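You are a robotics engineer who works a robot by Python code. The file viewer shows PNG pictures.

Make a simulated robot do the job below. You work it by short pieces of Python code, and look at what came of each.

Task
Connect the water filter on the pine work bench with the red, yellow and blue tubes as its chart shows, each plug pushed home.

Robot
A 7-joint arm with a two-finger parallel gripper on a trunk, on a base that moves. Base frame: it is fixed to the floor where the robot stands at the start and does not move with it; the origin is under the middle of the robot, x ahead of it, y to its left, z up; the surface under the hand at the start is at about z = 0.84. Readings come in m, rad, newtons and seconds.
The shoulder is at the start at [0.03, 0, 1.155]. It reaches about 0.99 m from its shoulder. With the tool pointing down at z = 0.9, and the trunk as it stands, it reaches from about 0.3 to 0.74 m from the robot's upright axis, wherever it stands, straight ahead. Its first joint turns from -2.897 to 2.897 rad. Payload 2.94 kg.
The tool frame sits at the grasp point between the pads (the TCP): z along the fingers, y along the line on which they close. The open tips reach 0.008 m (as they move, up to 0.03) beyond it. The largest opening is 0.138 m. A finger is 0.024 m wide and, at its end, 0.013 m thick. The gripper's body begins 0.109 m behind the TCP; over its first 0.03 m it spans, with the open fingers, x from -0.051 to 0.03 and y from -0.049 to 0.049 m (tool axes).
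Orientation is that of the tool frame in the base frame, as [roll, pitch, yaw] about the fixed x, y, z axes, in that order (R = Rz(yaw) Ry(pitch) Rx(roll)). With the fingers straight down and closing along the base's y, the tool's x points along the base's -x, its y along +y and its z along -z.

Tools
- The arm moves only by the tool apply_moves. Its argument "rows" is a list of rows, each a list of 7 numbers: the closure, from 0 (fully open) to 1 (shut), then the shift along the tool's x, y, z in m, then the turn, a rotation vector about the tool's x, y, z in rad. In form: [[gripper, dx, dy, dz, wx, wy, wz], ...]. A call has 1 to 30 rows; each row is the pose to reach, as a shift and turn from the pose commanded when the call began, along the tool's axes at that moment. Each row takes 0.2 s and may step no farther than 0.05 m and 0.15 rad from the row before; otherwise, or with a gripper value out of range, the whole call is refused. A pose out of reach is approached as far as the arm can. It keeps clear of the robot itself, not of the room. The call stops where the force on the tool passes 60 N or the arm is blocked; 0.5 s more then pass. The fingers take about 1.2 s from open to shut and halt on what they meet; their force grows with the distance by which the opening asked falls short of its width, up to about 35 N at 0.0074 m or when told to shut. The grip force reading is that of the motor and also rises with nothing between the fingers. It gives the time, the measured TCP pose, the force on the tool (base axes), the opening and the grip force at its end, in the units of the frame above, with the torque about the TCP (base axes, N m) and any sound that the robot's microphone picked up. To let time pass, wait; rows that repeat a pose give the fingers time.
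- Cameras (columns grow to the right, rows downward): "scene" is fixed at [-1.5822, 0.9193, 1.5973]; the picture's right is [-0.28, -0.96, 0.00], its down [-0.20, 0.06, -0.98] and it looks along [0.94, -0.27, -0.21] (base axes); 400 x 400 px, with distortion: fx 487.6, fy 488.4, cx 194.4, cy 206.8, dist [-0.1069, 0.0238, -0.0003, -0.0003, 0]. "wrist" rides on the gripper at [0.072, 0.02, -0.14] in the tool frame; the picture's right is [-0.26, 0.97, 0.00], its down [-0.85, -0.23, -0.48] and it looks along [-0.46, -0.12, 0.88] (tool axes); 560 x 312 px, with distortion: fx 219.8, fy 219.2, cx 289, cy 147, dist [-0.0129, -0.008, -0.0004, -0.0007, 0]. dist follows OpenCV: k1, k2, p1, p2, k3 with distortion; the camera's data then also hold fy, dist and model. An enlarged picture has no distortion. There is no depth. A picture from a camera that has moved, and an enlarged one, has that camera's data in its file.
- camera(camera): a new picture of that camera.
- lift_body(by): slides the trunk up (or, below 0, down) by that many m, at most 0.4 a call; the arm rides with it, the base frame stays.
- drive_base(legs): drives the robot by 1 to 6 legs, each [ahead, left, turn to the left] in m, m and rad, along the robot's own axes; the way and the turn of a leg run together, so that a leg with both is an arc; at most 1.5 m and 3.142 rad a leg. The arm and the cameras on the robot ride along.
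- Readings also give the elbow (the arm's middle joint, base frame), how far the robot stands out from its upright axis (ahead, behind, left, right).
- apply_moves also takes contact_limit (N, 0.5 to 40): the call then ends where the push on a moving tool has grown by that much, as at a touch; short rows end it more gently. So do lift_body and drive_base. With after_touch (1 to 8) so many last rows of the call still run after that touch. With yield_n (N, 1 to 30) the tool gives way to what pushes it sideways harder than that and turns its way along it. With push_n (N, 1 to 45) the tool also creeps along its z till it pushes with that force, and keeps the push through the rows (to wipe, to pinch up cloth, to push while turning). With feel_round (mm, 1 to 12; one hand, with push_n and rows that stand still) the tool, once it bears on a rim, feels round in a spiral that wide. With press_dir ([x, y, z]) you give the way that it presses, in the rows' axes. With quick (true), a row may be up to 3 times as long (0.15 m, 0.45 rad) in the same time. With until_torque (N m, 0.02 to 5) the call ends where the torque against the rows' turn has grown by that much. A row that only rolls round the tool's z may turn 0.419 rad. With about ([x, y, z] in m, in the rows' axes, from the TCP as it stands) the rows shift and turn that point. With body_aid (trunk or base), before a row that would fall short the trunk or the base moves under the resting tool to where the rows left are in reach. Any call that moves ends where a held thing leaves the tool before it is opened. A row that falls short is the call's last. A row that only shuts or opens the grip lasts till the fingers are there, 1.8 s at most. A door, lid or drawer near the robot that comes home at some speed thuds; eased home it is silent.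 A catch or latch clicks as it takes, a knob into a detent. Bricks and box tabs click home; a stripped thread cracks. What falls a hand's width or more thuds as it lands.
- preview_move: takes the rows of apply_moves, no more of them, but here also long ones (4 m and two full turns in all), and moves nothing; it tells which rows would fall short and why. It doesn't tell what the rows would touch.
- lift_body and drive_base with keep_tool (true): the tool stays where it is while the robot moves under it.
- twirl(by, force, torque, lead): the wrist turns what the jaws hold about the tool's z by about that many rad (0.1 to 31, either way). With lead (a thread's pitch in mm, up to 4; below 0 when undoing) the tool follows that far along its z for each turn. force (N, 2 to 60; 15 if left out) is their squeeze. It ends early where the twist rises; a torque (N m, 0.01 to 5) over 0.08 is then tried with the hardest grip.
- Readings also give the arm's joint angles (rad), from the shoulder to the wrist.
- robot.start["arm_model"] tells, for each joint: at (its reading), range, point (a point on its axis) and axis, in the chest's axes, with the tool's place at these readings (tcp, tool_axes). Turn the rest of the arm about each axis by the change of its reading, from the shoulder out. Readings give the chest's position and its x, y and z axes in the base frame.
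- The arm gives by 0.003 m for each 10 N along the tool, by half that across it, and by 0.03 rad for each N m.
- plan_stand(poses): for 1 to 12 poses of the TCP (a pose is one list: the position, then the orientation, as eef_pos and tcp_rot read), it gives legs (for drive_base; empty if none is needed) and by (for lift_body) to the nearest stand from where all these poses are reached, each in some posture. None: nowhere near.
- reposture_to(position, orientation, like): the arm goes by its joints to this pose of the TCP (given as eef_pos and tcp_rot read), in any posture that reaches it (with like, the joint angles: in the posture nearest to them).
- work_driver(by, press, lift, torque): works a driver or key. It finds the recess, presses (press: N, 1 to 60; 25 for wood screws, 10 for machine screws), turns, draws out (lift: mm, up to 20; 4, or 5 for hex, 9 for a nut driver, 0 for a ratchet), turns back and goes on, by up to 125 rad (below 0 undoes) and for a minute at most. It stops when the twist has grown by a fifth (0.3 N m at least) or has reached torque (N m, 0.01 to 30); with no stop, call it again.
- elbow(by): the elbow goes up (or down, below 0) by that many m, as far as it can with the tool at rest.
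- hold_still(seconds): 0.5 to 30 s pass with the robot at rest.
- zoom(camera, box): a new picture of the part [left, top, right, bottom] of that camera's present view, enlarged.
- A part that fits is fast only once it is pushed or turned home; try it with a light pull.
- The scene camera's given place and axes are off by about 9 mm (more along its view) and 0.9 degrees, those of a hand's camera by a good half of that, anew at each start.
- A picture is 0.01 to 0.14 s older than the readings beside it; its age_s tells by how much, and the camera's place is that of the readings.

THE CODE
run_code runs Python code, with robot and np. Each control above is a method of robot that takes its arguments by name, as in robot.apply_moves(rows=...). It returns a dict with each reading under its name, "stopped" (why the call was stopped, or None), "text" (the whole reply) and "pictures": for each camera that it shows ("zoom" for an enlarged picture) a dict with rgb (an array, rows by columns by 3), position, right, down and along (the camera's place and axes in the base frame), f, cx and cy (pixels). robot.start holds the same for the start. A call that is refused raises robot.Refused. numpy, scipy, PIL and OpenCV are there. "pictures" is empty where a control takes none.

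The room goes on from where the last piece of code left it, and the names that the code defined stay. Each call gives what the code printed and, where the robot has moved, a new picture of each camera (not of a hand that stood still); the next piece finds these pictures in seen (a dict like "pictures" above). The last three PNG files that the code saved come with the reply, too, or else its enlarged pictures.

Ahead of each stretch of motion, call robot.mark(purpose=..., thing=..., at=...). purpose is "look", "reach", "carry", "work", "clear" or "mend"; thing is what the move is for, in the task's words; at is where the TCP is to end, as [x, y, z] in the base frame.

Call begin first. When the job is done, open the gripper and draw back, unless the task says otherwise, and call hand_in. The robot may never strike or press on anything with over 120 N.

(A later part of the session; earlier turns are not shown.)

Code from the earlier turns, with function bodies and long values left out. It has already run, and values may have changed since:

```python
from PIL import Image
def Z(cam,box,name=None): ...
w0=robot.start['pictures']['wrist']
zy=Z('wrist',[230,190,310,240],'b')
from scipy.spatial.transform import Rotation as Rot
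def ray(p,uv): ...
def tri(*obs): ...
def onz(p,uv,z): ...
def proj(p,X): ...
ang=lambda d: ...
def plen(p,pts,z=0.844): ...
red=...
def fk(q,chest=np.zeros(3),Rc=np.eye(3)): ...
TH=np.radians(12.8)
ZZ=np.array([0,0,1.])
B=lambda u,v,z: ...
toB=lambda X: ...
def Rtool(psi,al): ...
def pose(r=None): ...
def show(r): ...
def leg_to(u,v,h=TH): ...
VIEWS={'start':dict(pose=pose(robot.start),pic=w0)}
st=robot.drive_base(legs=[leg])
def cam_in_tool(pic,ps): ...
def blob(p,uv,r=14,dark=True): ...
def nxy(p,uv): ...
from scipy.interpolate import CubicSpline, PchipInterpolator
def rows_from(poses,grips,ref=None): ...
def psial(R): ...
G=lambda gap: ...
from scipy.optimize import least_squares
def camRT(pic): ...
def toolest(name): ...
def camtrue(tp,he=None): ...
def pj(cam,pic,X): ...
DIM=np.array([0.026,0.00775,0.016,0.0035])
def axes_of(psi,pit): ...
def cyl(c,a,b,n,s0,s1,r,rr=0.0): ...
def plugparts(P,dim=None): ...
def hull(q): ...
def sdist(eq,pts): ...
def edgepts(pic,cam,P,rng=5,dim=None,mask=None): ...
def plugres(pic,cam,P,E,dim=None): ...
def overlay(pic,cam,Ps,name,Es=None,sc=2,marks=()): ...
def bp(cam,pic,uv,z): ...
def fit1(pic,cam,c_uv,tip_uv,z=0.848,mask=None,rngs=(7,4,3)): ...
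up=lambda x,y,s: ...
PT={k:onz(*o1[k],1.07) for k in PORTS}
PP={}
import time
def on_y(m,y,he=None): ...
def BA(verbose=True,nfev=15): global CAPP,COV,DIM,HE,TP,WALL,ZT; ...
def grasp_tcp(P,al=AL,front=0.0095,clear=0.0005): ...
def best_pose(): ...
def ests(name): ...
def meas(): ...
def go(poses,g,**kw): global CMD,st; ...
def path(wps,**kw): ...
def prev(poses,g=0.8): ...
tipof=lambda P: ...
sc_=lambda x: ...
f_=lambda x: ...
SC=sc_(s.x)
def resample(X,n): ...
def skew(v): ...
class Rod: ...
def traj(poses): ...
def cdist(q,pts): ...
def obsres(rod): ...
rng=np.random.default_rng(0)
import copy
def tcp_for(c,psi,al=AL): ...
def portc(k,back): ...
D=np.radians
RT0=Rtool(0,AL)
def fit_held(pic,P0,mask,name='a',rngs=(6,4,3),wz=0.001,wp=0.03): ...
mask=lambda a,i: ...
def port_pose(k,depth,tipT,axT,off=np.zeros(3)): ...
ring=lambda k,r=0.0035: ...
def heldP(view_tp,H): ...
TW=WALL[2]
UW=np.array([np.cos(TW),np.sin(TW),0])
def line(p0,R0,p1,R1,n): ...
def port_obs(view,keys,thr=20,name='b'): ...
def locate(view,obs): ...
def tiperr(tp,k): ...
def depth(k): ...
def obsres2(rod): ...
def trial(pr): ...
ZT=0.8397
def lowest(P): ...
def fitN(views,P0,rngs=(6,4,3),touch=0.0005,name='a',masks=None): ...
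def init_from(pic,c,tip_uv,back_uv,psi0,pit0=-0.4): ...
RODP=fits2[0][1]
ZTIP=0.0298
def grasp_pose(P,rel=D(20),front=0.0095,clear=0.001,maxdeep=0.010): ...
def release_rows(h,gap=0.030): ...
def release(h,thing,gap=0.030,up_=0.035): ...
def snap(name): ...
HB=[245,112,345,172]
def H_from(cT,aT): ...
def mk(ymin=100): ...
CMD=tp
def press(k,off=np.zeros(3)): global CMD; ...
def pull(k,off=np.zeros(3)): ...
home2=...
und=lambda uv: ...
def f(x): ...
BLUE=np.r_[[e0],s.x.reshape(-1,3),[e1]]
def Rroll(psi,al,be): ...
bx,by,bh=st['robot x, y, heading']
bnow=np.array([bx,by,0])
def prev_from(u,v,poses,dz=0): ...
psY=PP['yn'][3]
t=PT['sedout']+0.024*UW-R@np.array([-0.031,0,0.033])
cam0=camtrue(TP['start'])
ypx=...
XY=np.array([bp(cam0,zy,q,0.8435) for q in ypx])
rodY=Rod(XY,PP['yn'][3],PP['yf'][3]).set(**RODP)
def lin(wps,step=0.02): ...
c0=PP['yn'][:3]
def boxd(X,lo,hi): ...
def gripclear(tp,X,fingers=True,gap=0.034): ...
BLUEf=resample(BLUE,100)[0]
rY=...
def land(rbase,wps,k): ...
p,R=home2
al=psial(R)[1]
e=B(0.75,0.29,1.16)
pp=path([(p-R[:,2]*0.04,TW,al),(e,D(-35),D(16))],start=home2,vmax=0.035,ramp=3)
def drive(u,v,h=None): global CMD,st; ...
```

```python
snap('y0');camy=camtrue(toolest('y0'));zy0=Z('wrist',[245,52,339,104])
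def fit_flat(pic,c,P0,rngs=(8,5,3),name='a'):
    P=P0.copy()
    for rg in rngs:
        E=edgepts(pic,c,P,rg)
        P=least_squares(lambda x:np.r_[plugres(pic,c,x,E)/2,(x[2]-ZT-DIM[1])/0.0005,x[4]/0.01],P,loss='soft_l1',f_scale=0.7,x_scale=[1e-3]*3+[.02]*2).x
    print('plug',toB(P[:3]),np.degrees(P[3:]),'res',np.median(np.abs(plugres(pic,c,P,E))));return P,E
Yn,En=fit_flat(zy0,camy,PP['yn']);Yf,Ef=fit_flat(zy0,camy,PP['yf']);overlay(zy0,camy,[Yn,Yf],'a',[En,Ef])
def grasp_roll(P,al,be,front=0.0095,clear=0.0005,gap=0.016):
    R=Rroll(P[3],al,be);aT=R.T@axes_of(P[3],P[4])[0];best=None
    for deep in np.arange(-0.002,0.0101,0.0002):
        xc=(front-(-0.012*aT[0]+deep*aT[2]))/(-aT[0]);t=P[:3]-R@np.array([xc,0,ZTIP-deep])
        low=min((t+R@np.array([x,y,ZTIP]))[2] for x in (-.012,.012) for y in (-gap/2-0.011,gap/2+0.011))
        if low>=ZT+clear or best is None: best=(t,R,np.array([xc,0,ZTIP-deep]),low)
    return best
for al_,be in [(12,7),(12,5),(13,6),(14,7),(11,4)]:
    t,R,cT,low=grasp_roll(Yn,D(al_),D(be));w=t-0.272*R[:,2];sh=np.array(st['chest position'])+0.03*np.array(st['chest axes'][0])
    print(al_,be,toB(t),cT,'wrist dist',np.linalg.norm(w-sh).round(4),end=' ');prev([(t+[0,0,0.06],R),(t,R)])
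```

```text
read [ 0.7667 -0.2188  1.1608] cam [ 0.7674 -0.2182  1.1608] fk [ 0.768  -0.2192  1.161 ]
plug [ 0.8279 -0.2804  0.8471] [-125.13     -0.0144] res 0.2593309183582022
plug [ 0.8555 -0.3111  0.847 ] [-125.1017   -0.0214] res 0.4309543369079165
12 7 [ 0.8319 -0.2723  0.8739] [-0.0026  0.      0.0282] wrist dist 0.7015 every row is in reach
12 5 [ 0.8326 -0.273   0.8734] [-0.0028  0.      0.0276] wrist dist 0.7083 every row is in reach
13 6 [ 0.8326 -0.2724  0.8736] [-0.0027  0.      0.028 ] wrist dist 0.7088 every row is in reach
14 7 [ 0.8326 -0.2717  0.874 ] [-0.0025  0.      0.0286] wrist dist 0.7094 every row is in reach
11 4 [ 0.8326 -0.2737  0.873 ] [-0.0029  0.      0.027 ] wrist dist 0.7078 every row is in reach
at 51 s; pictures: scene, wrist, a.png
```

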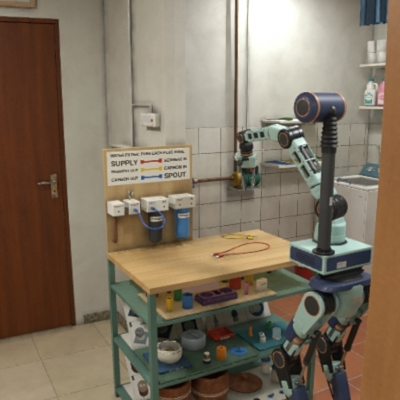

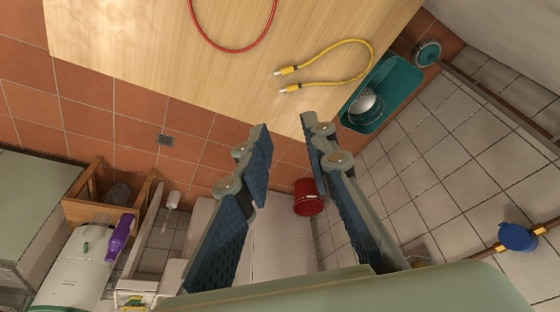

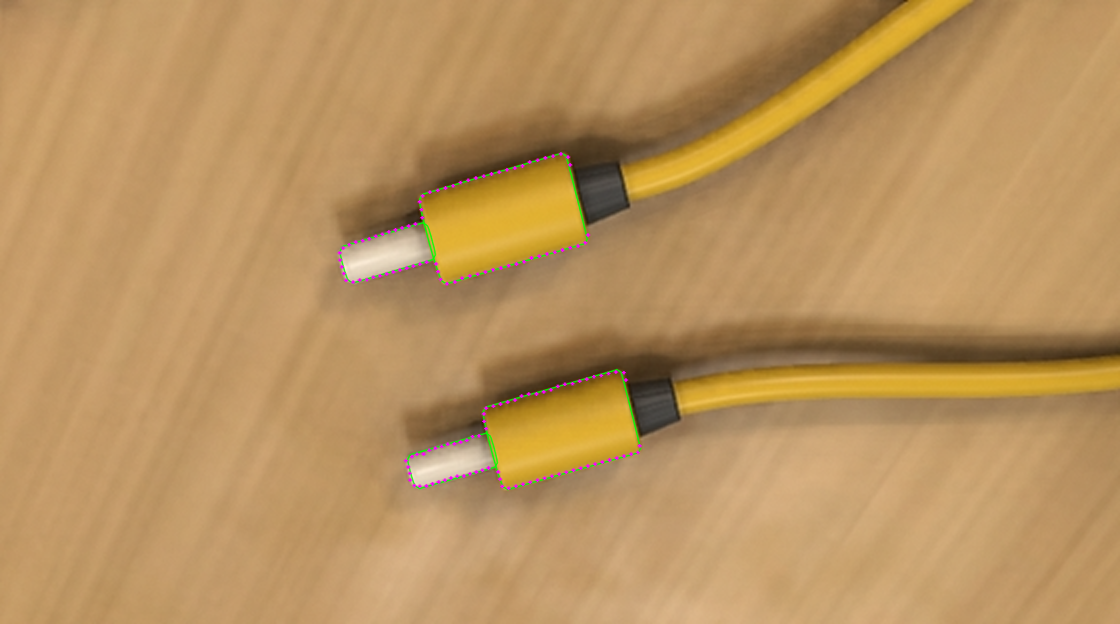

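```python
def pab(R):
    y=R[:,1];psi=np.arctan2(-y[0],y[1]);be=np.arcsin(y[2]);p=np.array([np.cos(psi),np.sin(psi),0]);R2=Rot.from_rotvec(-be*p).as_matrix()@R
    return psi,np.arctan2(R2[:,2]@p,-R2[2,2]),be
def path(wps,vmax=0.04,wmax=0.13,ramp=3,start=None):
    p0,R0=start or CMD;ps,al,be=pab(R0)
    W=np.array([[*p0,ps,al,be]]+[[*w[0],w[1],w[2],w[3] if len(w)>3 else 0] for w in wps])
    cost=lambda D_: np.maximum(np.linalg.norm(D_[:,:3],axis=1)/vmax,np.linalg.norm(D_[:,3:],axis=1)/wmax)
    s=np.r_[0,np.cumsum(np.maximum(cost(np.diff(W,axis=0)),1e-3))]
    f=PchipInterpolator(s,W) if len(W)>2 else (lambda t: W[0]+np.outer(t/s[-1],W[1]-W[0]))
    t=np.linspace(0,s[-1],600);c=np.r_[0,np.cumsum(cost(np.diff(f(t),axis=0)))];L=c[-1];n=1
    while True:
        k=np.arange(n);v=np.minimum(1,np.minimum((k+1)/ramp,(n-k)/ramp))
        if v.sum()>=L: break
        n+=1
    Q=f(np.interp(np.cumsum(v)/v.sum()*L,c,t))
    return [(q[:3],Rroll(*q[3:])) for q in Q]
aY,bY=D(11),D(6);tg,Rg,cT,low=grasp_roll(Yn,aY,bY);print(toB(tg),cT)
robot.mark(purpose='reach',thing='first plug of the yellow tube',at=list(map(float,tg)))
pp=path([(tg+B(-0.008,0.005,0.075),Yn[3]+0.06,aY,bY),(tg+[0,0,0.03],Yn[3],aY,bY),(tg+[0,0,0.005],Yn[3],aY,bY)],vmax=0.028,ramp=4);print(len(pp));prev(pp)
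r=go(pp+[pp[-1]],G(0.028));snap('yg')
zg=Z('wrist',HB);camg=camtrue(toolest('yg'));Yn2,E=fit_flat(zg,camg,Yn,rngs=(12,6,3));overlay(zg,camg,[Yn2],'a',[E])
p,R=toolest('yg');print('in tool',R.T@(Yn2[:3]-p),R.T@axes_of(*Yn2[3:])[0])
```

```text
[ 0.8319 -0.273   0.8735] [-0.0027  0.      0.0276]
19
every row is in reach
t 55.2 stopped None | pos [ 0.8713 -0.0802  0.8781] uvz [ 0.8319 -0.2712  0.8781] rot [3.03, 0.192, 0.933] 
  F [-0.5, 0.2, 0.1] T [-0.02, 0.03, 0.02] gap 0.0283 grip 0.1 
  q [-0.15, 1.344, -0.518, 0.562, 0.302, 1.356, 2.34] base [0.1665, -0.1875, 0.209] trunk [-0.375, 0.079]
  meas-aim uvz [ 0.0006  0.0015 -0.0004] rot [-0.0037 -0.0033 -0.0034]
read [ 0.8319 -0.2712  0.8781] cam [ 0.8323 -0.2712  0.879 ] fk [ 0.8333 -0.2717  0.8781]
plug [ 0.8281 -0.2814  0.8476] [-125.2187    0.7285] res 0.3251669780904649
in tool [-0.0036  0.0016  0.0326] [-0.9834  0.0035  0.1813]
at 55 s; pictures: scene, wrist, a.png
```

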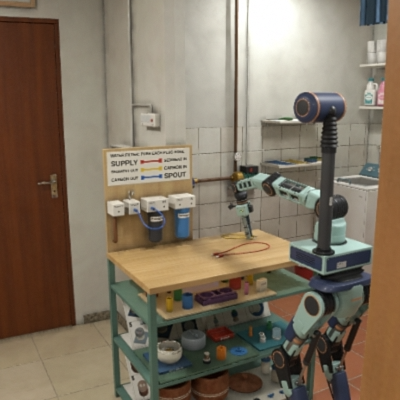

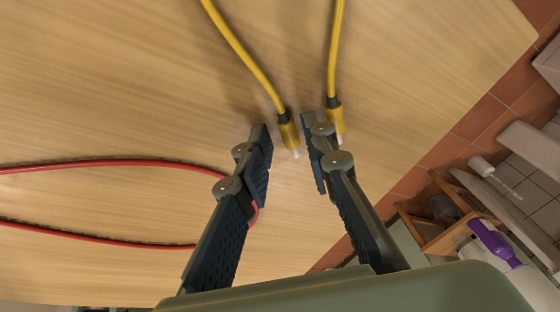

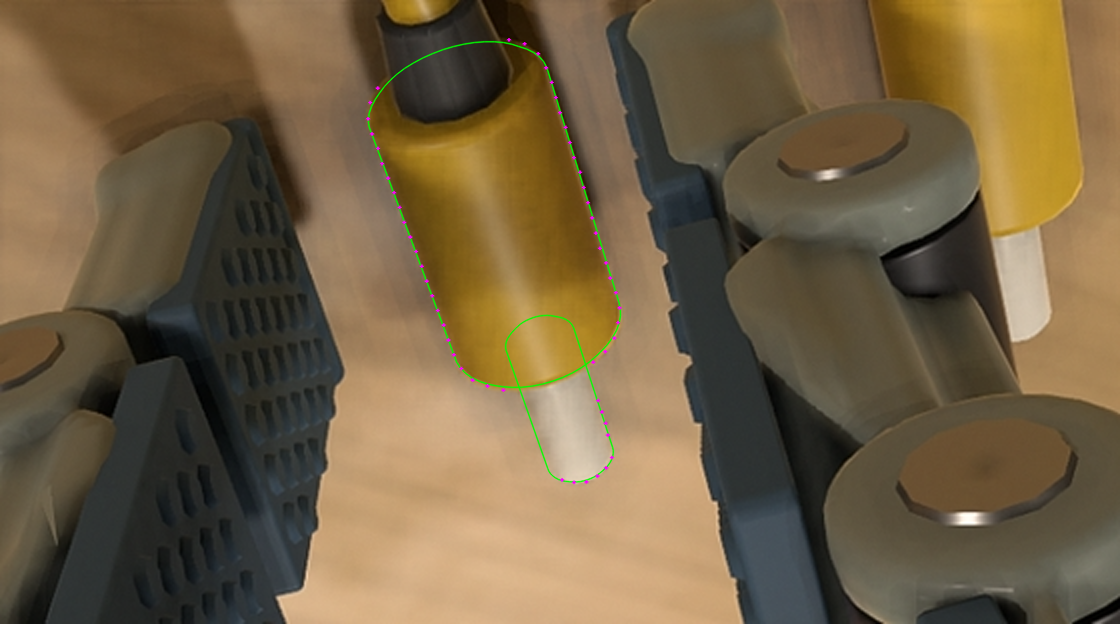

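```python
p,R=CMD;d=R@np.array([-0.0009,0.0014,0.0056])
r=go([(p+0.6*d,R),(p+d,R),(p+d,R),(p+d,R)],[G(0.028),G(0.024),1,1]);snap('ygc')
HB2=[245,106,345,166];zh=Z('wrist',HB2)
p,R=toolest('ygc');c=R.T@(Yn2[:3]-p);c[1]=0;print(c,R.T@axes_of(Yn2[3],0)[0])
def mk(pic,ymin=0.0):
    # leave out what the right finger hides and the sides that the pads touch
    def m(a,i):
        x=(a[0]-pic['cx'])/pic['f']*219.8+289;y=(a[1]-pic['cy'])/pic['f']*219.8+147
        return x<292.3+(y-135)*0.17 and (i==1 or y>146.5 or y<ymin)
    return m
H3,tipT,axT=fit_held(zh,H_from(c,R.T@axes_of(Yn2[3],0)[0]),mk(zh,131),rngs=(8,5,3))
```

```text
t 56.8 stopped None | pos [ 0.873  -0.0824  0.8727] uvz [ 0.833  -0.2738  0.8727] rot [3.03, 0.192, 0.933] 
  F [-1.2, 0.3, 0.6] T [0.02, 0.0, 0.02] gap 0.0148 grip 34.9 
  q [-0.145, 1.358, -0.518, 0.55, 0.304, 1.354, 2.339] base [0.1665, -0.1875, 0.209] trunk [-0.375, 0.079]
  meas-aim uvz [ 0.0016  0.0022 -0.001 ] rot [-0.0037 -0.0033 -0.0034]
   ['mean force: [0.11, -0.23, -0.12]']
read [ 0.833  -0.2738  0.8727] cam [ 0.8344 -0.2741  0.8716] fk [ 0.8337 -0.2732  0.8719]
[-0.0044  0.      0.0259] [-0.9817  0.0019  0.1906]
held: centre [-0.0029  0.0004  0.0253] yaw,pitch [0.1244 9.4022] tip [-0.0308  0.0005  0.0305] res 0.4515397994285735
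at 57 s; pictures: scene, wrist, a.png
```

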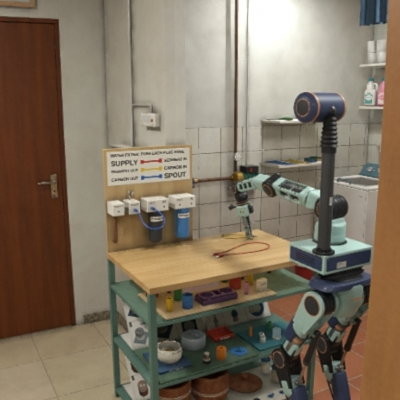

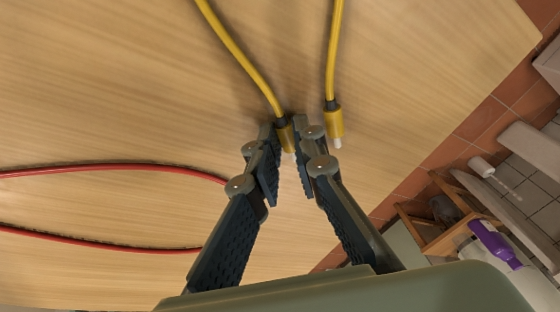

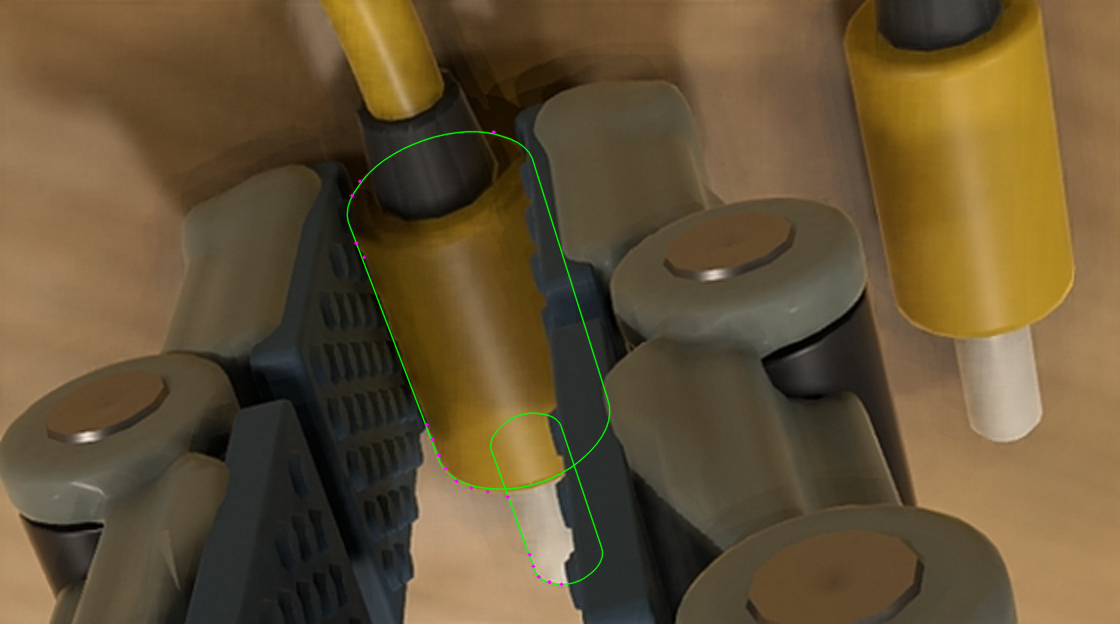

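```python
PIN_T=RT0.T@H3[:3];alY=np.arctan2(axT[2],-axT[0]);print(np.degrees(alY))
XR=np.array([bp(cam0,w0,q,0.8435) if False else None for q in []])
undz=lambda cam_,pic,uv,z:(lambda d:cam_[0]+d*(z-cam_[0][2])/d[2])(cam_[1]@np.r_[nxy(pic,uv),1])
XR=np.array([undz(cam0,w0,up(*q*3,3),0.8435) for q in red]);XRf=resample(XR,100)[0];print(np.array([toB(x)[:2] for x in XR]).round(3).T)
s0_=(CMD[0]+[0,0,0.07],CMD[1])
wps=[(B(0.815,-0.255,1.12),D(-80),alY),(B(0.78,-0.235,1.215),D(-30),alY),(B(0.735,-0.215,1.24),TW,alY)]
pp=path(wps,start=s0_,vmax=0.033);print(len(pp))
prev([(p-[0,0,0.07],R) for p,R in pp],1)
r_=copy.deepcopy(rodY).reset(Yn2[:3],Yn2[3]);tr=lin([(Yn2[:3],Yn2[3]),(Yn2[:3]+[0,0,0.07],Yn2[3])])+traj(pp)
for a,b in zip(tr[:-1],tr[1:]):
    r_.follow([a,b]);print(toB(b[0]).round(3),toB(r_.x[-1]).round(3),np.linalg.norm(XRf[:,None]-r_.x[None],axis=2).min().round(3))
```

```text
10.597821438276526
[[ 0.637  0.637  0.628  0.621  0.618  0.629  0.656  0.694  0.726  0.75   0.757  0.744  0.716  0.689  0.675]
 [ 0.014 -0.038 -0.092 -0.149 -0.205 -0.25  -0.284 -0.299 -0.286 -0.256 -0.209 -0.154 -0.093 -0.035  0.019]]
21
every row is in reach
[ 0.828 -0.281  0.865] [ 0.835 -0.331  0.847] 0.103
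[ 0.828 -0.281  0.883] [ 0.835 -0.33   0.847] 0.108
[ 0.828 -0.281  0.9  ] [ 0.834 -0.33   0.846] 0.11
[ 0.828 -0.281  0.918] [ 0.834 -0.33   0.846] 0.11
[ 0.828 -0.282  0.93 ] [ 0.834 -0.331  0.846] 0.111
[ 0.827 -0.28   0.951] [ 0.836 -0.333  0.845] 0.113
[ 0.825 -0.276  0.983] [ 0.839 -0.336  0.844] 0.115
[ 0.823 -0.273  1.014] [ 0.841 -0.336  0.842] 0.111
[ 0.821 -0.27   1.042] [ 0.842 -0.336  0.842] 0.106
[ 0.819 -0.267  1.067] [ 0.843 -0.333  0.842] 0.1
[ 0.816 -0.263  1.089] [ 0.847 -0.312  0.842] 0.095
[ 0.813 -0.261  1.108] [ 0.85  -0.29   0.842] 0.091
[ 0.81  -0.257  1.126] [ 0.849 -0.263  0.842] 0.087
[ 0.806 -0.254  1.142] [ 0.844 -0.233  0.842] 0.079
[ 0.802 -0.251  1.157] [ 0.829 -0.201  0.842] 0.069
[ 0.797 -0.248  1.17 ] [ 0.801 -0.171  0.842] 0.047
[ 0.792 -0.244  1.181] [ 0.77  -0.159  0.846] 0.022
[ 0.787 -0.241  1.189] [ 0.753 -0.159  0.854] 0.013
[ 0.781 -0.237  1.196] [ 0.738 -0.16   0.861] 0.02
[ 0.774 -0.232  1.202] [ 0.722 -0.162  0.867] 0.034
[ 0.767 -0.228  1.207] [ 0.706 -0.165  0.872] 0.049
[ 0.76  -0.224  1.212] [ 0.69  -0.169  0.877] 0.065
[ 0.751 -0.219  1.215] [ 0.676 -0.173  0.88 ] 0.068
[ 0.745 -0.216  1.216] [ 0.666 -0.177  0.881] 0.061
[ 0.742 -0.215  1.216] [ 0.662 -0.179  0.881] 0.057
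at 57 s; pictures: scene, wrist
```

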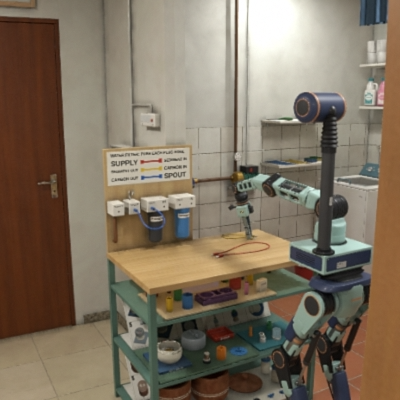

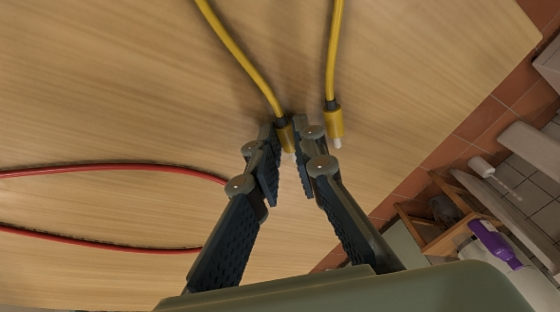

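```python
robot.mark(purpose='carry',thing='first plug of the yellow tube, to SEDIMENT OUT',at=list(map(float,port_pose('sedout',-0.008,tipT,axT)[0])))
st=robot.lift_body(by=0.07);show(st);CMD=meas()
wps=[(B(0.815,-0.255,1.15),D(-80),alY),(B(0.78,-0.235,1.24),D(-30),alY),(B(0.735,-0.215,1.25),TW,alY)]
pp=path(wps,vmax=0.033);prev(pp,1)
r=go(pp+[pp[-1]],1.0)
sc6=Z('scene',[195,150,295,265]);Image.fromarray(sc6['rgb']).resize((1000,1000),Image.LANCZOS).save('a.png')
```

```text
t 58.3 stopped None | pos [ 0.8735 -0.084   0.9424] uvz [ 0.8332 -0.2754  0.9424] rot [3.03, 0.192, 0.933] 
  F [-0.1, 0.4, -0.5] T [0.01, -0.02, -0.01] gap 0.0148 grip 35.1 
  q [-0.145, 1.358, -0.524, 0.552, 0.309, 1.353, 2.337] base [0.1665, -0.1875, 0.209] trunk [-0.445, 0.009]
every row is in reach
t 63.6 stopped None | pos [ 0.7657 -0.0461  1.2488] uvz [ 0.7365 -0.2146  1.2488] rot [3.135, 0.176, -2.927] 
  F [-0.4, 0.4, 0.0] T [0.02, -0.01, 0.0] gap 0.0148 grip 35.0 
  q [-0.096, 0.45, -0.12, 1.269, 0.061, 1.248, -0.021] base [0.1665, -0.1875, 0.209] trunk [-0.445, 0.009]
  meas-aim uvz [ 0.0015  0.0001 -0.0005] rot [0.0044 0.0101 0.0009]
at 65 s; pictures: scene, wrist, a.png
```

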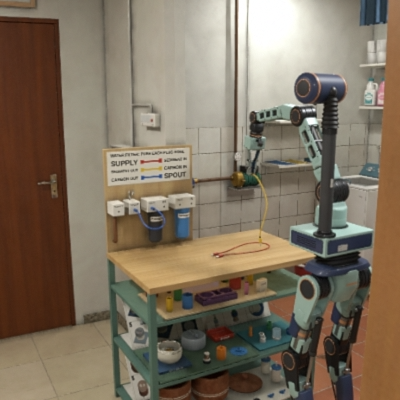

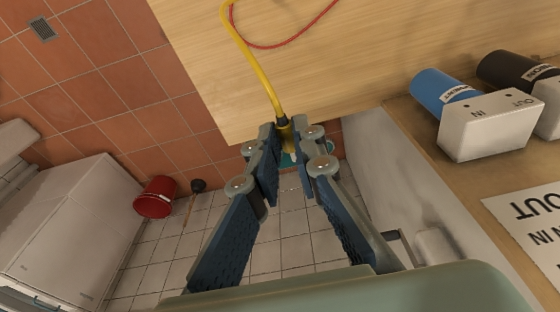

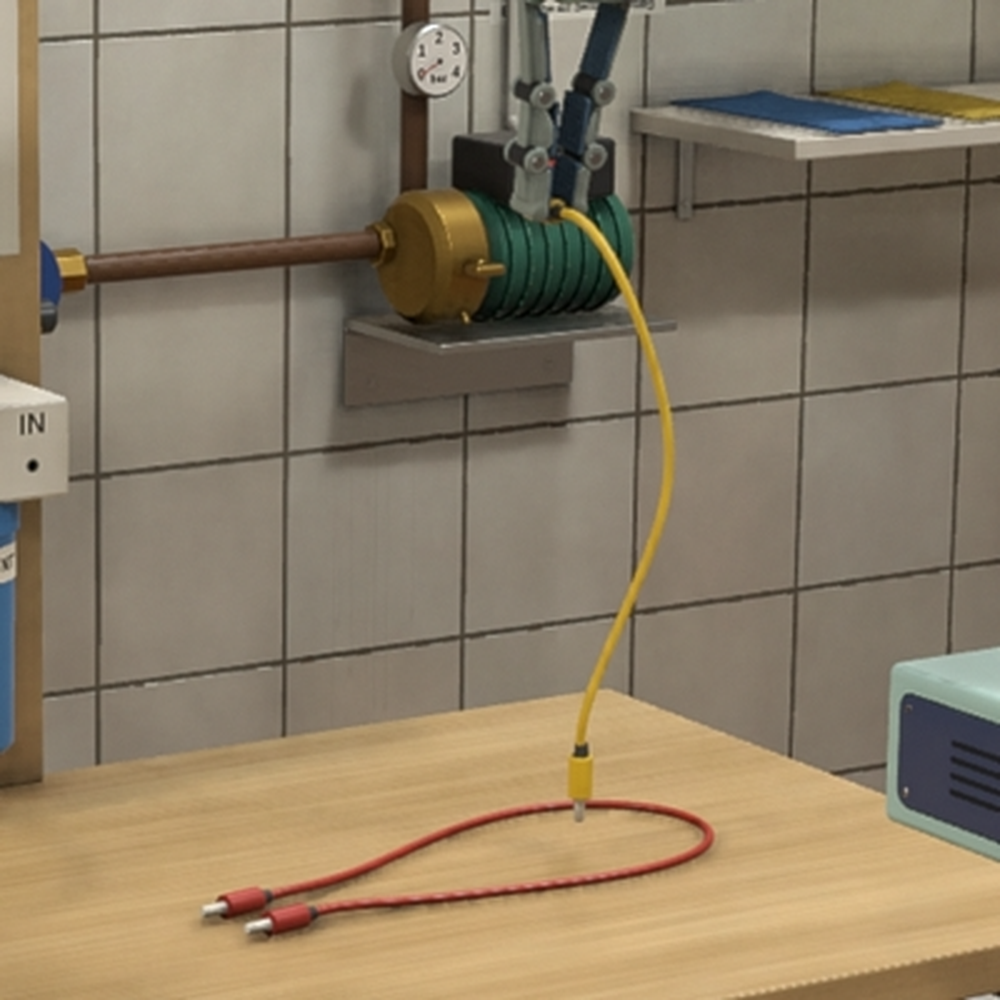

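```python
snap('y1');camy1=camtrue(toolest('y1'));wy=Z('wrist',[190,0,330,78],'b')
print(toB(bp(SC,sc6,up(579,820,2.5),0.86)),toB(bp(SC,sc6,up(579,820,2.5),0.875)),toB(bp(SC,sc6,up(579,820,2.5),0.89)))
scpY=np.array([(565,212),(595,240),(625,290),(650,350),(667,420),(668,480),(655,545),(630,605),(602,665),(585,720),(582,745)])/2.5
wpY=[(279,112),(268,88),(254,65),(240,45),(228,28),(223,15),(227,5)]
wy1=VIEWS['y1']['pic'];wpY=np.array([(lambda m:[wy['cx']+wy['f']*m[0],wy['cy']+wy['f']*m[1]])(nxy(wy1,q)) for q in wpY])
tpy=toolest('y1');cY=tpy[0]+tpy[1]@PIN_T;psYh=pab(tpy[1])[0]
def hang(rod_,pr):
    rod_.set(**pr);rod_.th=rY.th.copy();rod_.x=rod_.fk(rod_.th,cY,psYh)[0];rod_.N=rod_.w*0
    for i in range(4): rod_.step(cY,psYh,zt=0.5,fric=False,it=30)
    X=np.r_[[cY-0.021*axes_of(psYh,0)[0]],rod_.x[:rod_.n]]
    return np.r_[cdist(pj(SC,sc6,X),scpY)*2.5/sc6['f'],cdist(pj(camy1,wy,X),wpY)*0.25/wy['f'],2*(pj(SC,sc6,rod_.x[-1])[0]-up(579,820,2.5))*2.5/sc6['f'],2*(pj(SC,sc6,rod_.x[-3])[0]-up(581,757,2.5))*2.5/sc6['f']]
rt=copy.deepcopy(rodY);print(np.sqrt(np.mean(hang(rt,RODP)**2)),rt.plug(),toB(rt.x[-1]))
keys=['Lg','mp','gam','tw'];x0=np.log([RODP[k] for k in keys])
s=least_squares(lambda x:np.r_[hang(rt,{**RODP,**dict(zip(keys,np.exp(x)))}),(x-x0)*0.003],x0,diff_step=0.02,x_scale=0.1,max_nfev=15) if False else None
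best=(1,None)
t0=time.time();cur=dict(RODP)
while time.time()-t0<25:
    pr={k:float(v*np.exp(rng.normal()*{'Lg':.04,'mp':.2,'gam':.06,'tw':.2,'mu':0}[k])) for k,v in cur.items()};pr['gam']=min(pr['gam'],1.0)
    e=np.sqrt(np.mean(hang(rt,pr)**2))
    if e<best[0]: best=(e,pr);cur=pr
print(best);hang(rt,best[1]);print(rt.plug(),toB(rt.x[-1]));overlay(sc6,SC,[],'a',marks=rt.x);overlay(wy,camy1,[],'b',marks=rt.x)
```

```text
read [ 0.7365 -0.2146  1.2488] cam [ 0.737  -0.216   1.2489] fk [ 0.7365 -0.2151  1.2502]
[ 0.6765 -0.2011  0.86  ] [ 0.6353 -0.1716  0.875 ] [ 0.5941 -0.142   0.89  ]
0.01917925473752135 [  0.6609  -0.1843   0.9168  67.5457 -77.7191] [ 0.6632 -0.1788  0.8895]
(np.float64(0.0021623288662632814), {'Lg': 0.0916467871863009, 'mp': 0.15488119509694598, 'gam': 0.9480041733391951, 'tw': 0.47174077691538085, 'mu': 0.6491309180881458})
[  0.681   -0.2048   0.886   70.6994 -87.3902] [ 0.6814 -0.2036  0.858 ]
at 68 s; pictures: a.png, b.png
```

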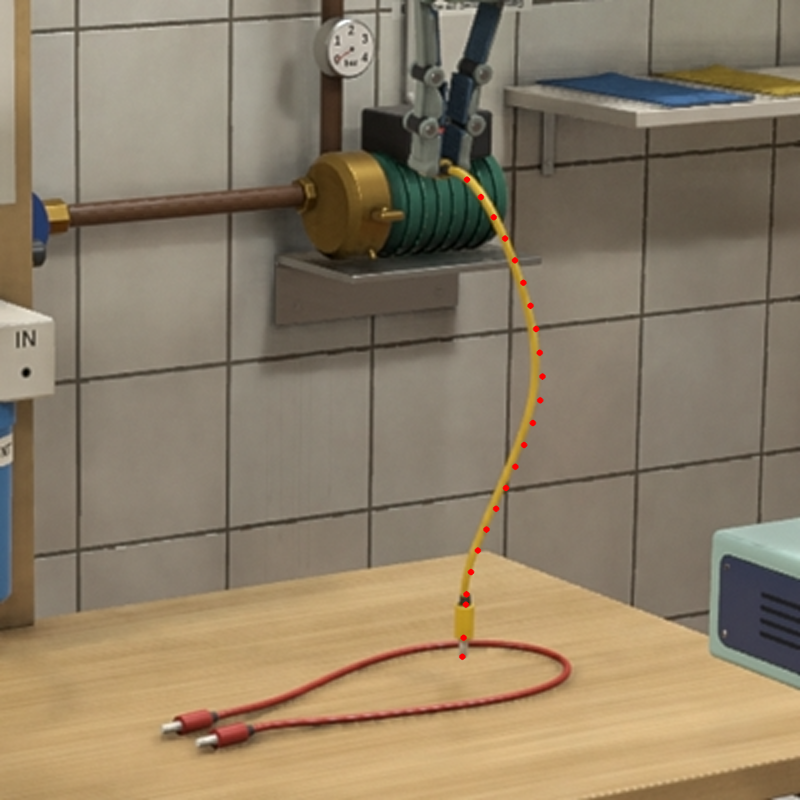

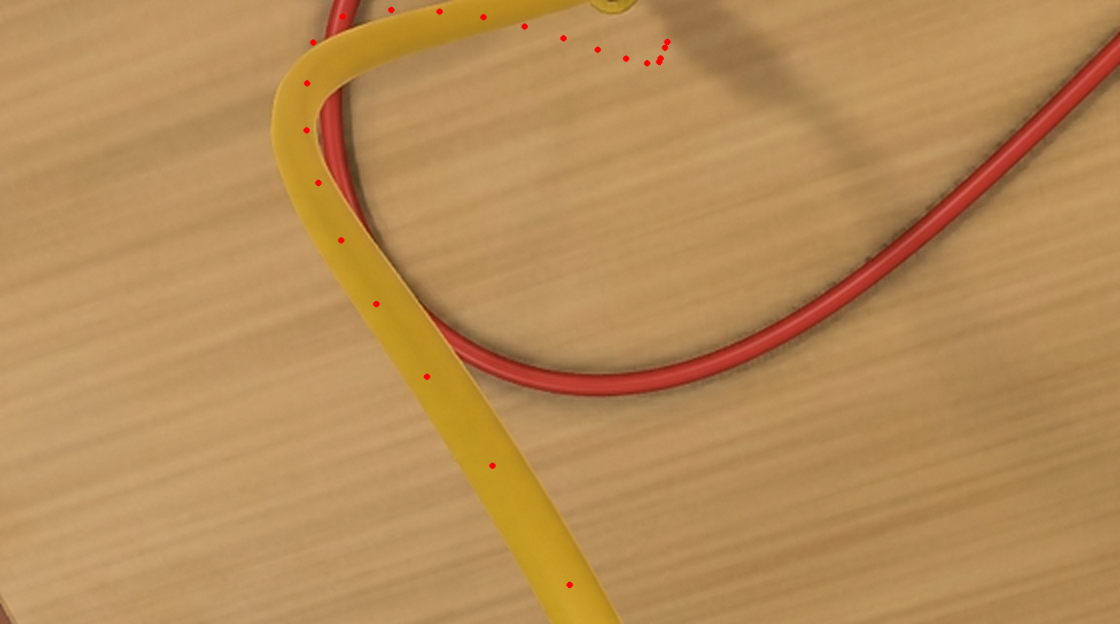

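```python
def triC(*obs):
    A=np.zeros((3,3));b=np.zeros(3)
    for c,pic,uv in obs:
        d=c[1]@np.r_[nxy(pic,uv),1];d/=np.linalg.norm(d);M=np.eye(3)-np.outer(d,d);A+=M;b+=M@c[0]
    return np.linalg.solve(A,b)
xb=triC((SC,sc6,up(581,757,2.5)),(camy1,wy,(305,-4)));print('body top',toB(xb),'tip z',xb[2]-0.0415)
PY=best[1];PM={k:(PY[k]*RODP[k])**.5 for k in PY}
bases=[]
for pr in (PY,PM,{**PY,'mu':0.4},{**PY,'mu':0.9}):
    r_=copy.deepcopy(rodY);hang(r_,pr);r_.N=r_.w*0;bases.append(r_)
c_h=toB(cY);print(c_h)
for nm,wps in {'v.15':[(B(c_h[0],0.15,c_h[2]),TW),(B(0.745,0.15,1.19),TW),(B(0.80,0.13,1.09),TW)],
               'v.19':[(B(c_h[0],0.19,c_h[2]),TW),(B(0.745,0.185,1.19),TW),(B(0.80,0.13,1.09),TW)],
               'v.22':[(B(c_h[0],0.22,c_h[2]),TW),(B(0.745,0.21,1.19),TW),(B(0.80,0.13,1.09),TW)],
               'v.19u':[(B(c_h[0],0.19,c_h[2]),TW),(B(0.78,0.19,1.195),TW),(B(0.81,0.13,1.09),TW)]}.items():
  for b_ in bases:
    r_,P=land(b_,wps,'sedout');tg,Rg,alg,cT,low=grasp_pose(P,rel=max(D(20),-P[4]))
    print(nm,r_.plug().round(3),'blue',min(gripclear((tg,Rg),BLUEf).values()),'own',gripclear((tg,Rg),resample(r_.x[:20],80)[0],False))
```

```text
body top [ 0.67   -0.2061  0.9002] tip z 0.8587139569778655
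[ 0.744  -0.2148  1.2245]
v.15 [  0.698   0.149   0.848 156.307  -9.307] blue 0.085 own {'body': 0.046, 'cam': -0.003, 'wrist': 0.032}
v.15 [  0.693   0.16    0.85  140.902 -17.531] blue 0.071 own {'body': 0.076, 'cam': 0.024, 'wrist': 0.063}
v.15 [  0.693   0.194   0.849 138.406 -12.17 ] blue 0.043 own {'body': 0.076, 'cam': 0.016, 'wrist': 0.063}
v.15 [  0.699   0.147   0.848 157.61   -9.135] blue 0.088 own {'body': 0.044, 'cam': -0.003, 'wrist': 0.03}
v.19 [  0.696   0.183   0.848 141.329 -11.433] blue 0.052 own {'body': 0.066, 'cam': 0.007, 'wrist': 0.053}
v.19 [  0.692   0.192   0.851 131.888 -18.35 ] blue 0.04 own {'body': 0.093, 'cam': 0.039, 'wrist': 0.08}
v.19 [  0.695   0.197   0.849 137.081 -12.282] blue 0.039 own {'body': 0.077, 'cam': 0.017, 'wrist': 0.063}
v.19 [  0.696   0.182   0.848 141.916 -11.335] blue 0.054 own {'body': 0.065, 'cam': 0.006, 'wrist': 0.052}
v.22 [  0.695   0.209   0.849 133.236 -12.837] blue 0.028 own {'body': 0.085, 'cam': 0.025, 'wrist': 0.071}
v.22 [  0.691   0.215   0.851 127.541 -18.907] blue 0.021 own {'body': 0.108, 'cam': 0.051, 'wrist': 0.096}
v.22 [  0.695   0.213   0.849 132.321 -12.978] blue 0.024 own {'body': 0.087, 'cam': 0.027, 'wrist': 0.073}
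v.22 [  0.694   0.208   0.849 133.472 -12.8  ] blue 0.029 own {'body': 0.084, 'cam': 0.025, 'wrist': 0.071}
v.19u [  0.712   0.183   0.848 134.591 -11.479] blue 0.045 own {'body': 0.053, 'cam': 0.001, 'wrist': 0.038}
v.19u [  0.718   0.193   0.851 118.625 -19.202] blue 0.023 own {'body': 0.07, 'cam': 0.031, 'wrist': 0.058}
v.19u [  0.711   0.199   0.849 129.77  -12.226] blue 0.03 own {'body': 0.064, 'cam': 0.011, 'wrist': 0.05}
v.19u [  0.712   0.182   0.848 135.196 -11.396] blue 0.047 own {'body': 0.052, 'cam': -0.0, 'wrist': 0.037}
at 68 s; pictures: none, as the robot has not moved
```

```python
robot.mark(purpose='carry',thing='first plug of the yellow tube, to SEDIMENT OUT',at=list(map(float,port_pose('sedout',-0.008,tipT,axT)[0])))
r=go(path([(CMD[0]+B(-0.025,0,0.02),TW,alY)],vmax=0.015,ramp=2),1.0)
drive(0.118,0.20)
```

```text
t 69.5 stopped None | pos [ 0.7414 -0.0518  1.2715] uvz [ 0.7115 -0.2148  1.2715] rot [3.135, 0.177, -2.927] 
  F [1.0, 0.9, -1.0] T [-0.01, 0.0, 0.02] gap 0.0148 grip 35.0 
  q [-0.103, 0.372, -0.122, 1.325, 0.052, 1.271, -0.016] base [0.1665, -0.1875, 0.209] trunk [-0.445, 0.009]
  meas-aim uvz [ 0.0016 -0.      0.0015] rot [0.0046 0.0092 0.0009]
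leg [-0.007631990702134746, 0.4196690300028249, 0.005883528615402339]
t 74.1 stopped None | pos [0.6422 0.3577 1.27  ] uvz [0.7055 0.2065 1.27  ] rot [3.138, 0.184, -2.915] 
  F [0.5, -0.3, 0.2] T [-0.02, 0.0, 0.01] gap 0.0148 grip 35.0 
  q [-0.105, 0.365, -0.122, 1.337, 0.049, 1.257, -0.014] base [0.0683, 0.2163, 0.226] trunk [-0.445, 0.008]
base uv [0.1145 0.1958 0.    ]
at 74 s; pictures: scene, wrist
```

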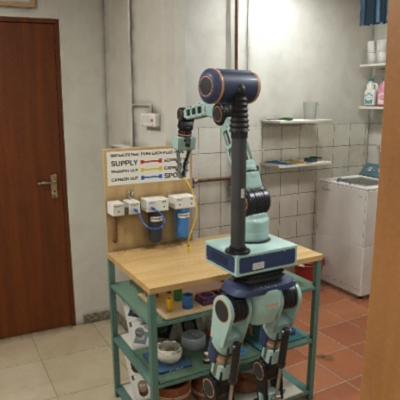

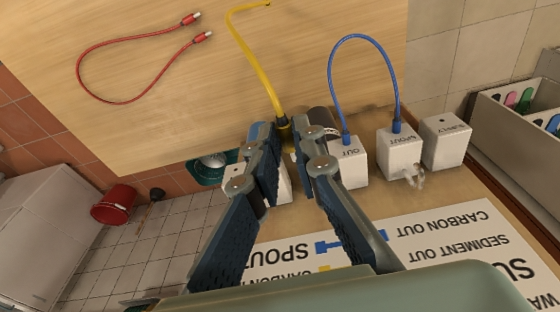

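```python
snap('y2');zh=Z('wrist',HB2);H3b,tipT2,axT2=fit_held(zh,H3,mk(zh,131),rngs=(4,3));print(tipT,axT)
cY=CMD[0]+CMD[1]@PIN_T;print(toB(cY))
pE,RE,alE=port_pose('sedout',-0.008,tipT,axT)
opts={}
for nm,w in {'A':[(B(0.715,0.205,1.225),TW,alY),(B(0.775,0.145,1.12),TW,alY),(pE-0.025*UW,TW,alE),(pE,TW,alE)],
             'B':[(B(0.735,0.205,1.225),TW,alY),(B(0.785,0.145,1.12),TW,alY),(pE-0.025*UW,TW,alE),(pE,TW,alE)]}.items():
    pp=path(w,vmax=0.024);opts[nm]=pp
    for b_ in bases:
        r_=copy.deepcopy(b_);r_.x+=cY-r_.c;r_.c=cY
        r_.follow([(cY,TW)]+traj(pp)+[(portc('sedout',0.01),TW),(portc('sedout',0),TW)],3);pl=r_.plug();P=np.r_[B(*pl[:3]),D(pl[3])+TH,D(pl[4])];tg,Rg,alg,cT,low=grasp_pose(P,rel=max(D(17),-P[4]))
        print(nm,len(pp),pl.round(3),'blue',min(gripclear((tg,Rg),BLUEf).values()),'own',gripclear((tg,Rg),resample(r_.x[:20],80)[0],False))
prev(pp+[port_pose('sedout',0.026,tipT,axT)[:2]],1)
t=port_pose('sedout',0.024,tipT,axT);sh=np.array(st['chest position'])+0.03*UW;print(np.linalg.norm(t[0]-0.272*t[1][:,2]-sh))
```

```text
read [0.7055 0.2065 1.27  ] cam [0.7055 0.2054 1.2705] fk [0.7052 0.2065 1.2714]
held: centre [-0.0034  0.0001  0.0259] yaw,pitch [0.0249 8.9697] tip [-0.0313  0.0001  0.0313] res 0.30730063801716767
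[-0.0308  0.0005  0.0305] [-0.9829  0.0021  0.1839]
[0.7128 0.207  1.2464]
A 13 [  0.672   0.201   0.849 142.773 -13.268] blue 0.051 own {'body': 0.111, 'cam': 0.047, 'wrist': 0.098}
A 13 [  0.672   0.212   0.851 135.926 -19.012] blue 0.042 own {'body': 0.109, 'cam': 0.063, 'wrist': 0.114}
A 13 [  0.672   0.209   0.849 140.635 -13.653] blue 0.045 own {'body': 0.113, 'cam': 0.052, 'wrist': 0.103}
A 13 [  0.672   0.2     0.849 143.171 -13.2  ] blue 0.052 own {'body': 0.11, 'cam': 0.046, 'wrist': 0.097}
B 13 [  0.686   0.201   0.849 138.621 -12.706] blue 0.041 own {'body': 0.098, 'cam': 0.036, 'wrist': 0.085}
B 13 [  0.689   0.21    0.851 129.609 -18.728] blue 0.027 own {'body': 0.109, 'cam': 0.053, 'wrist': 0.098}
B 13 [  0.686   0.209   0.849 136.317 -13.083] blue 0.034 own {'body': 0.103, 'cam': 0.041, 'wrist': 0.09}
B 13 [  0.686   0.2     0.849 139.083 -12.631] blue 0.042 own {'body': 0.097, 'cam': 0.035, 'wrist': 0.084}
every row is in reach
0.6960748217095594
at 75 s; pictures: scene, wrist, a.png
```

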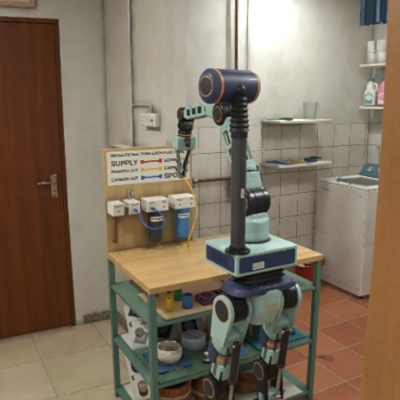

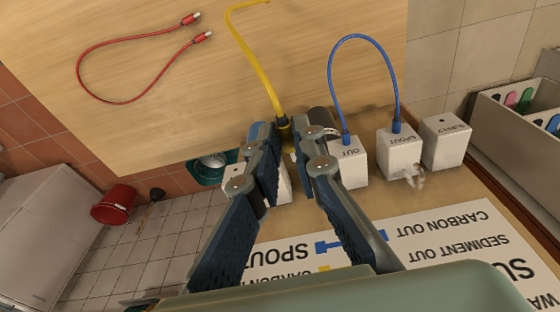

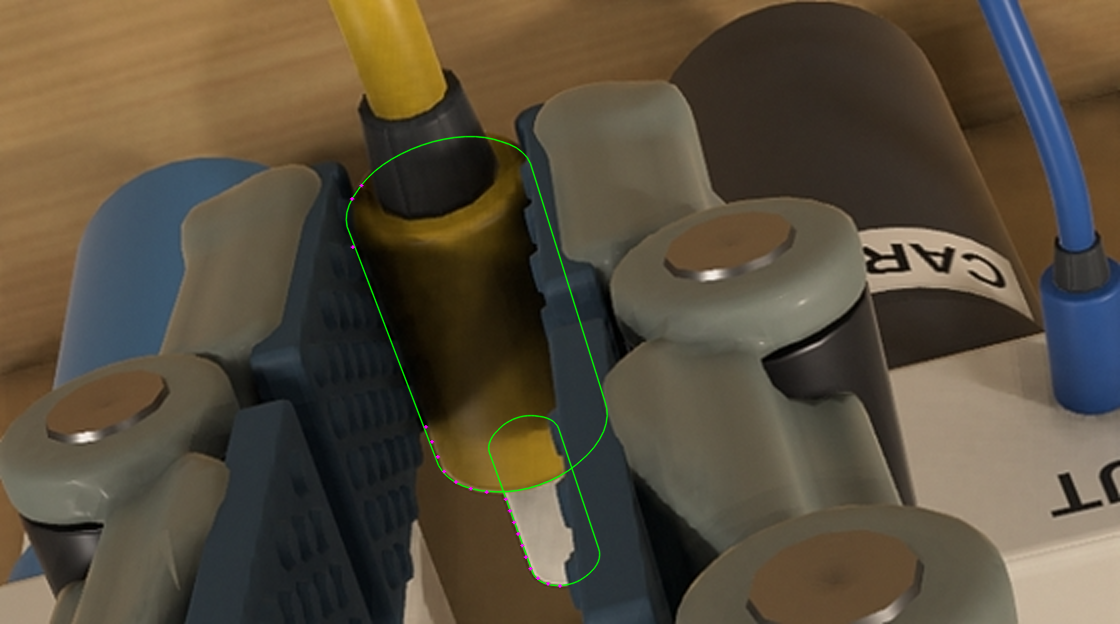

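```python
H3,tipT,axT=H3b,tipT2,axT2
def approach(k,wps,vmax=0.024,wmax=0.13):
    pE,RE,alE=port_pose(k,-0.016,tipT,axT)
    pp=path(wps+[(pE-0.02*UW,TW,alE),(pE,TW,alE)],vmax=vmax,wmax=wmax)
    return pp+[port_pose(k,d,tipT,axT)[:2] for d in (-0.011,-0.0075,-0.0055,-0.005,-0.005)]
pp=approach('sedout',[(B(0.715,0.205,1.225),TW,alY),(B(0.77,0.148,1.125),TW,alY)])
r=go(pp,1.0)
snap('o1');ob=port_obs('o1',['sedin','carbin','supply']);tp=locate('o1',ob);tiperr(tp,'sedout')
zs=Z('wrist',HB);overlay(zs,camtrue(tp),[heldP(tp,H3)],'a',marks=ring('sedout',0.0045))
sc7=Z('scene',[135,185,225,275]);Image.fromarray(sc7['rgb']).resize((1000,1000),Image.LANCZOS).save('c.png')
```

```text
t 79.1 stopped None | pos [0.793  0.3128 1.0946] uvz [0.8426 0.1293 1.0946] rot [-3.139, 0.188, -2.925] 
  F [0.2, 0.0, 0.2] T [0.01, 0.01, 0.0] gap 0.0148 grip 35.0 
  q [0.059, 0.909, -0.103, 0.927, 0.11, 1.122, -0.143] base [0.0682, 0.2165, 0.226] trunk [-0.445, 0.008]
  meas-aim uvz [-0.0008 -0.0008  0.0006] rot [-0.0035  0.0039  0.0012]
read [0.8426 0.1293 1.0946] cam [0.8428 0.1282 1.0941] fk [0.843  0.128  1.0951]
sedin seen-pred [25.9628 14.3662] False
carbin seen-pred [4.6419 0.2323] True
pose fix [ 0.0001 -0.0005 -0.0003 -0.0001  0.     -0.    ] res [-0.1 -0. ]
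tip to sedout mm along, left, up [6.08 1.18 0.43] axis err 0.0023 -0.0054
at 79 s; pictures: scene, wrist, b.png, a.png, c.png
```

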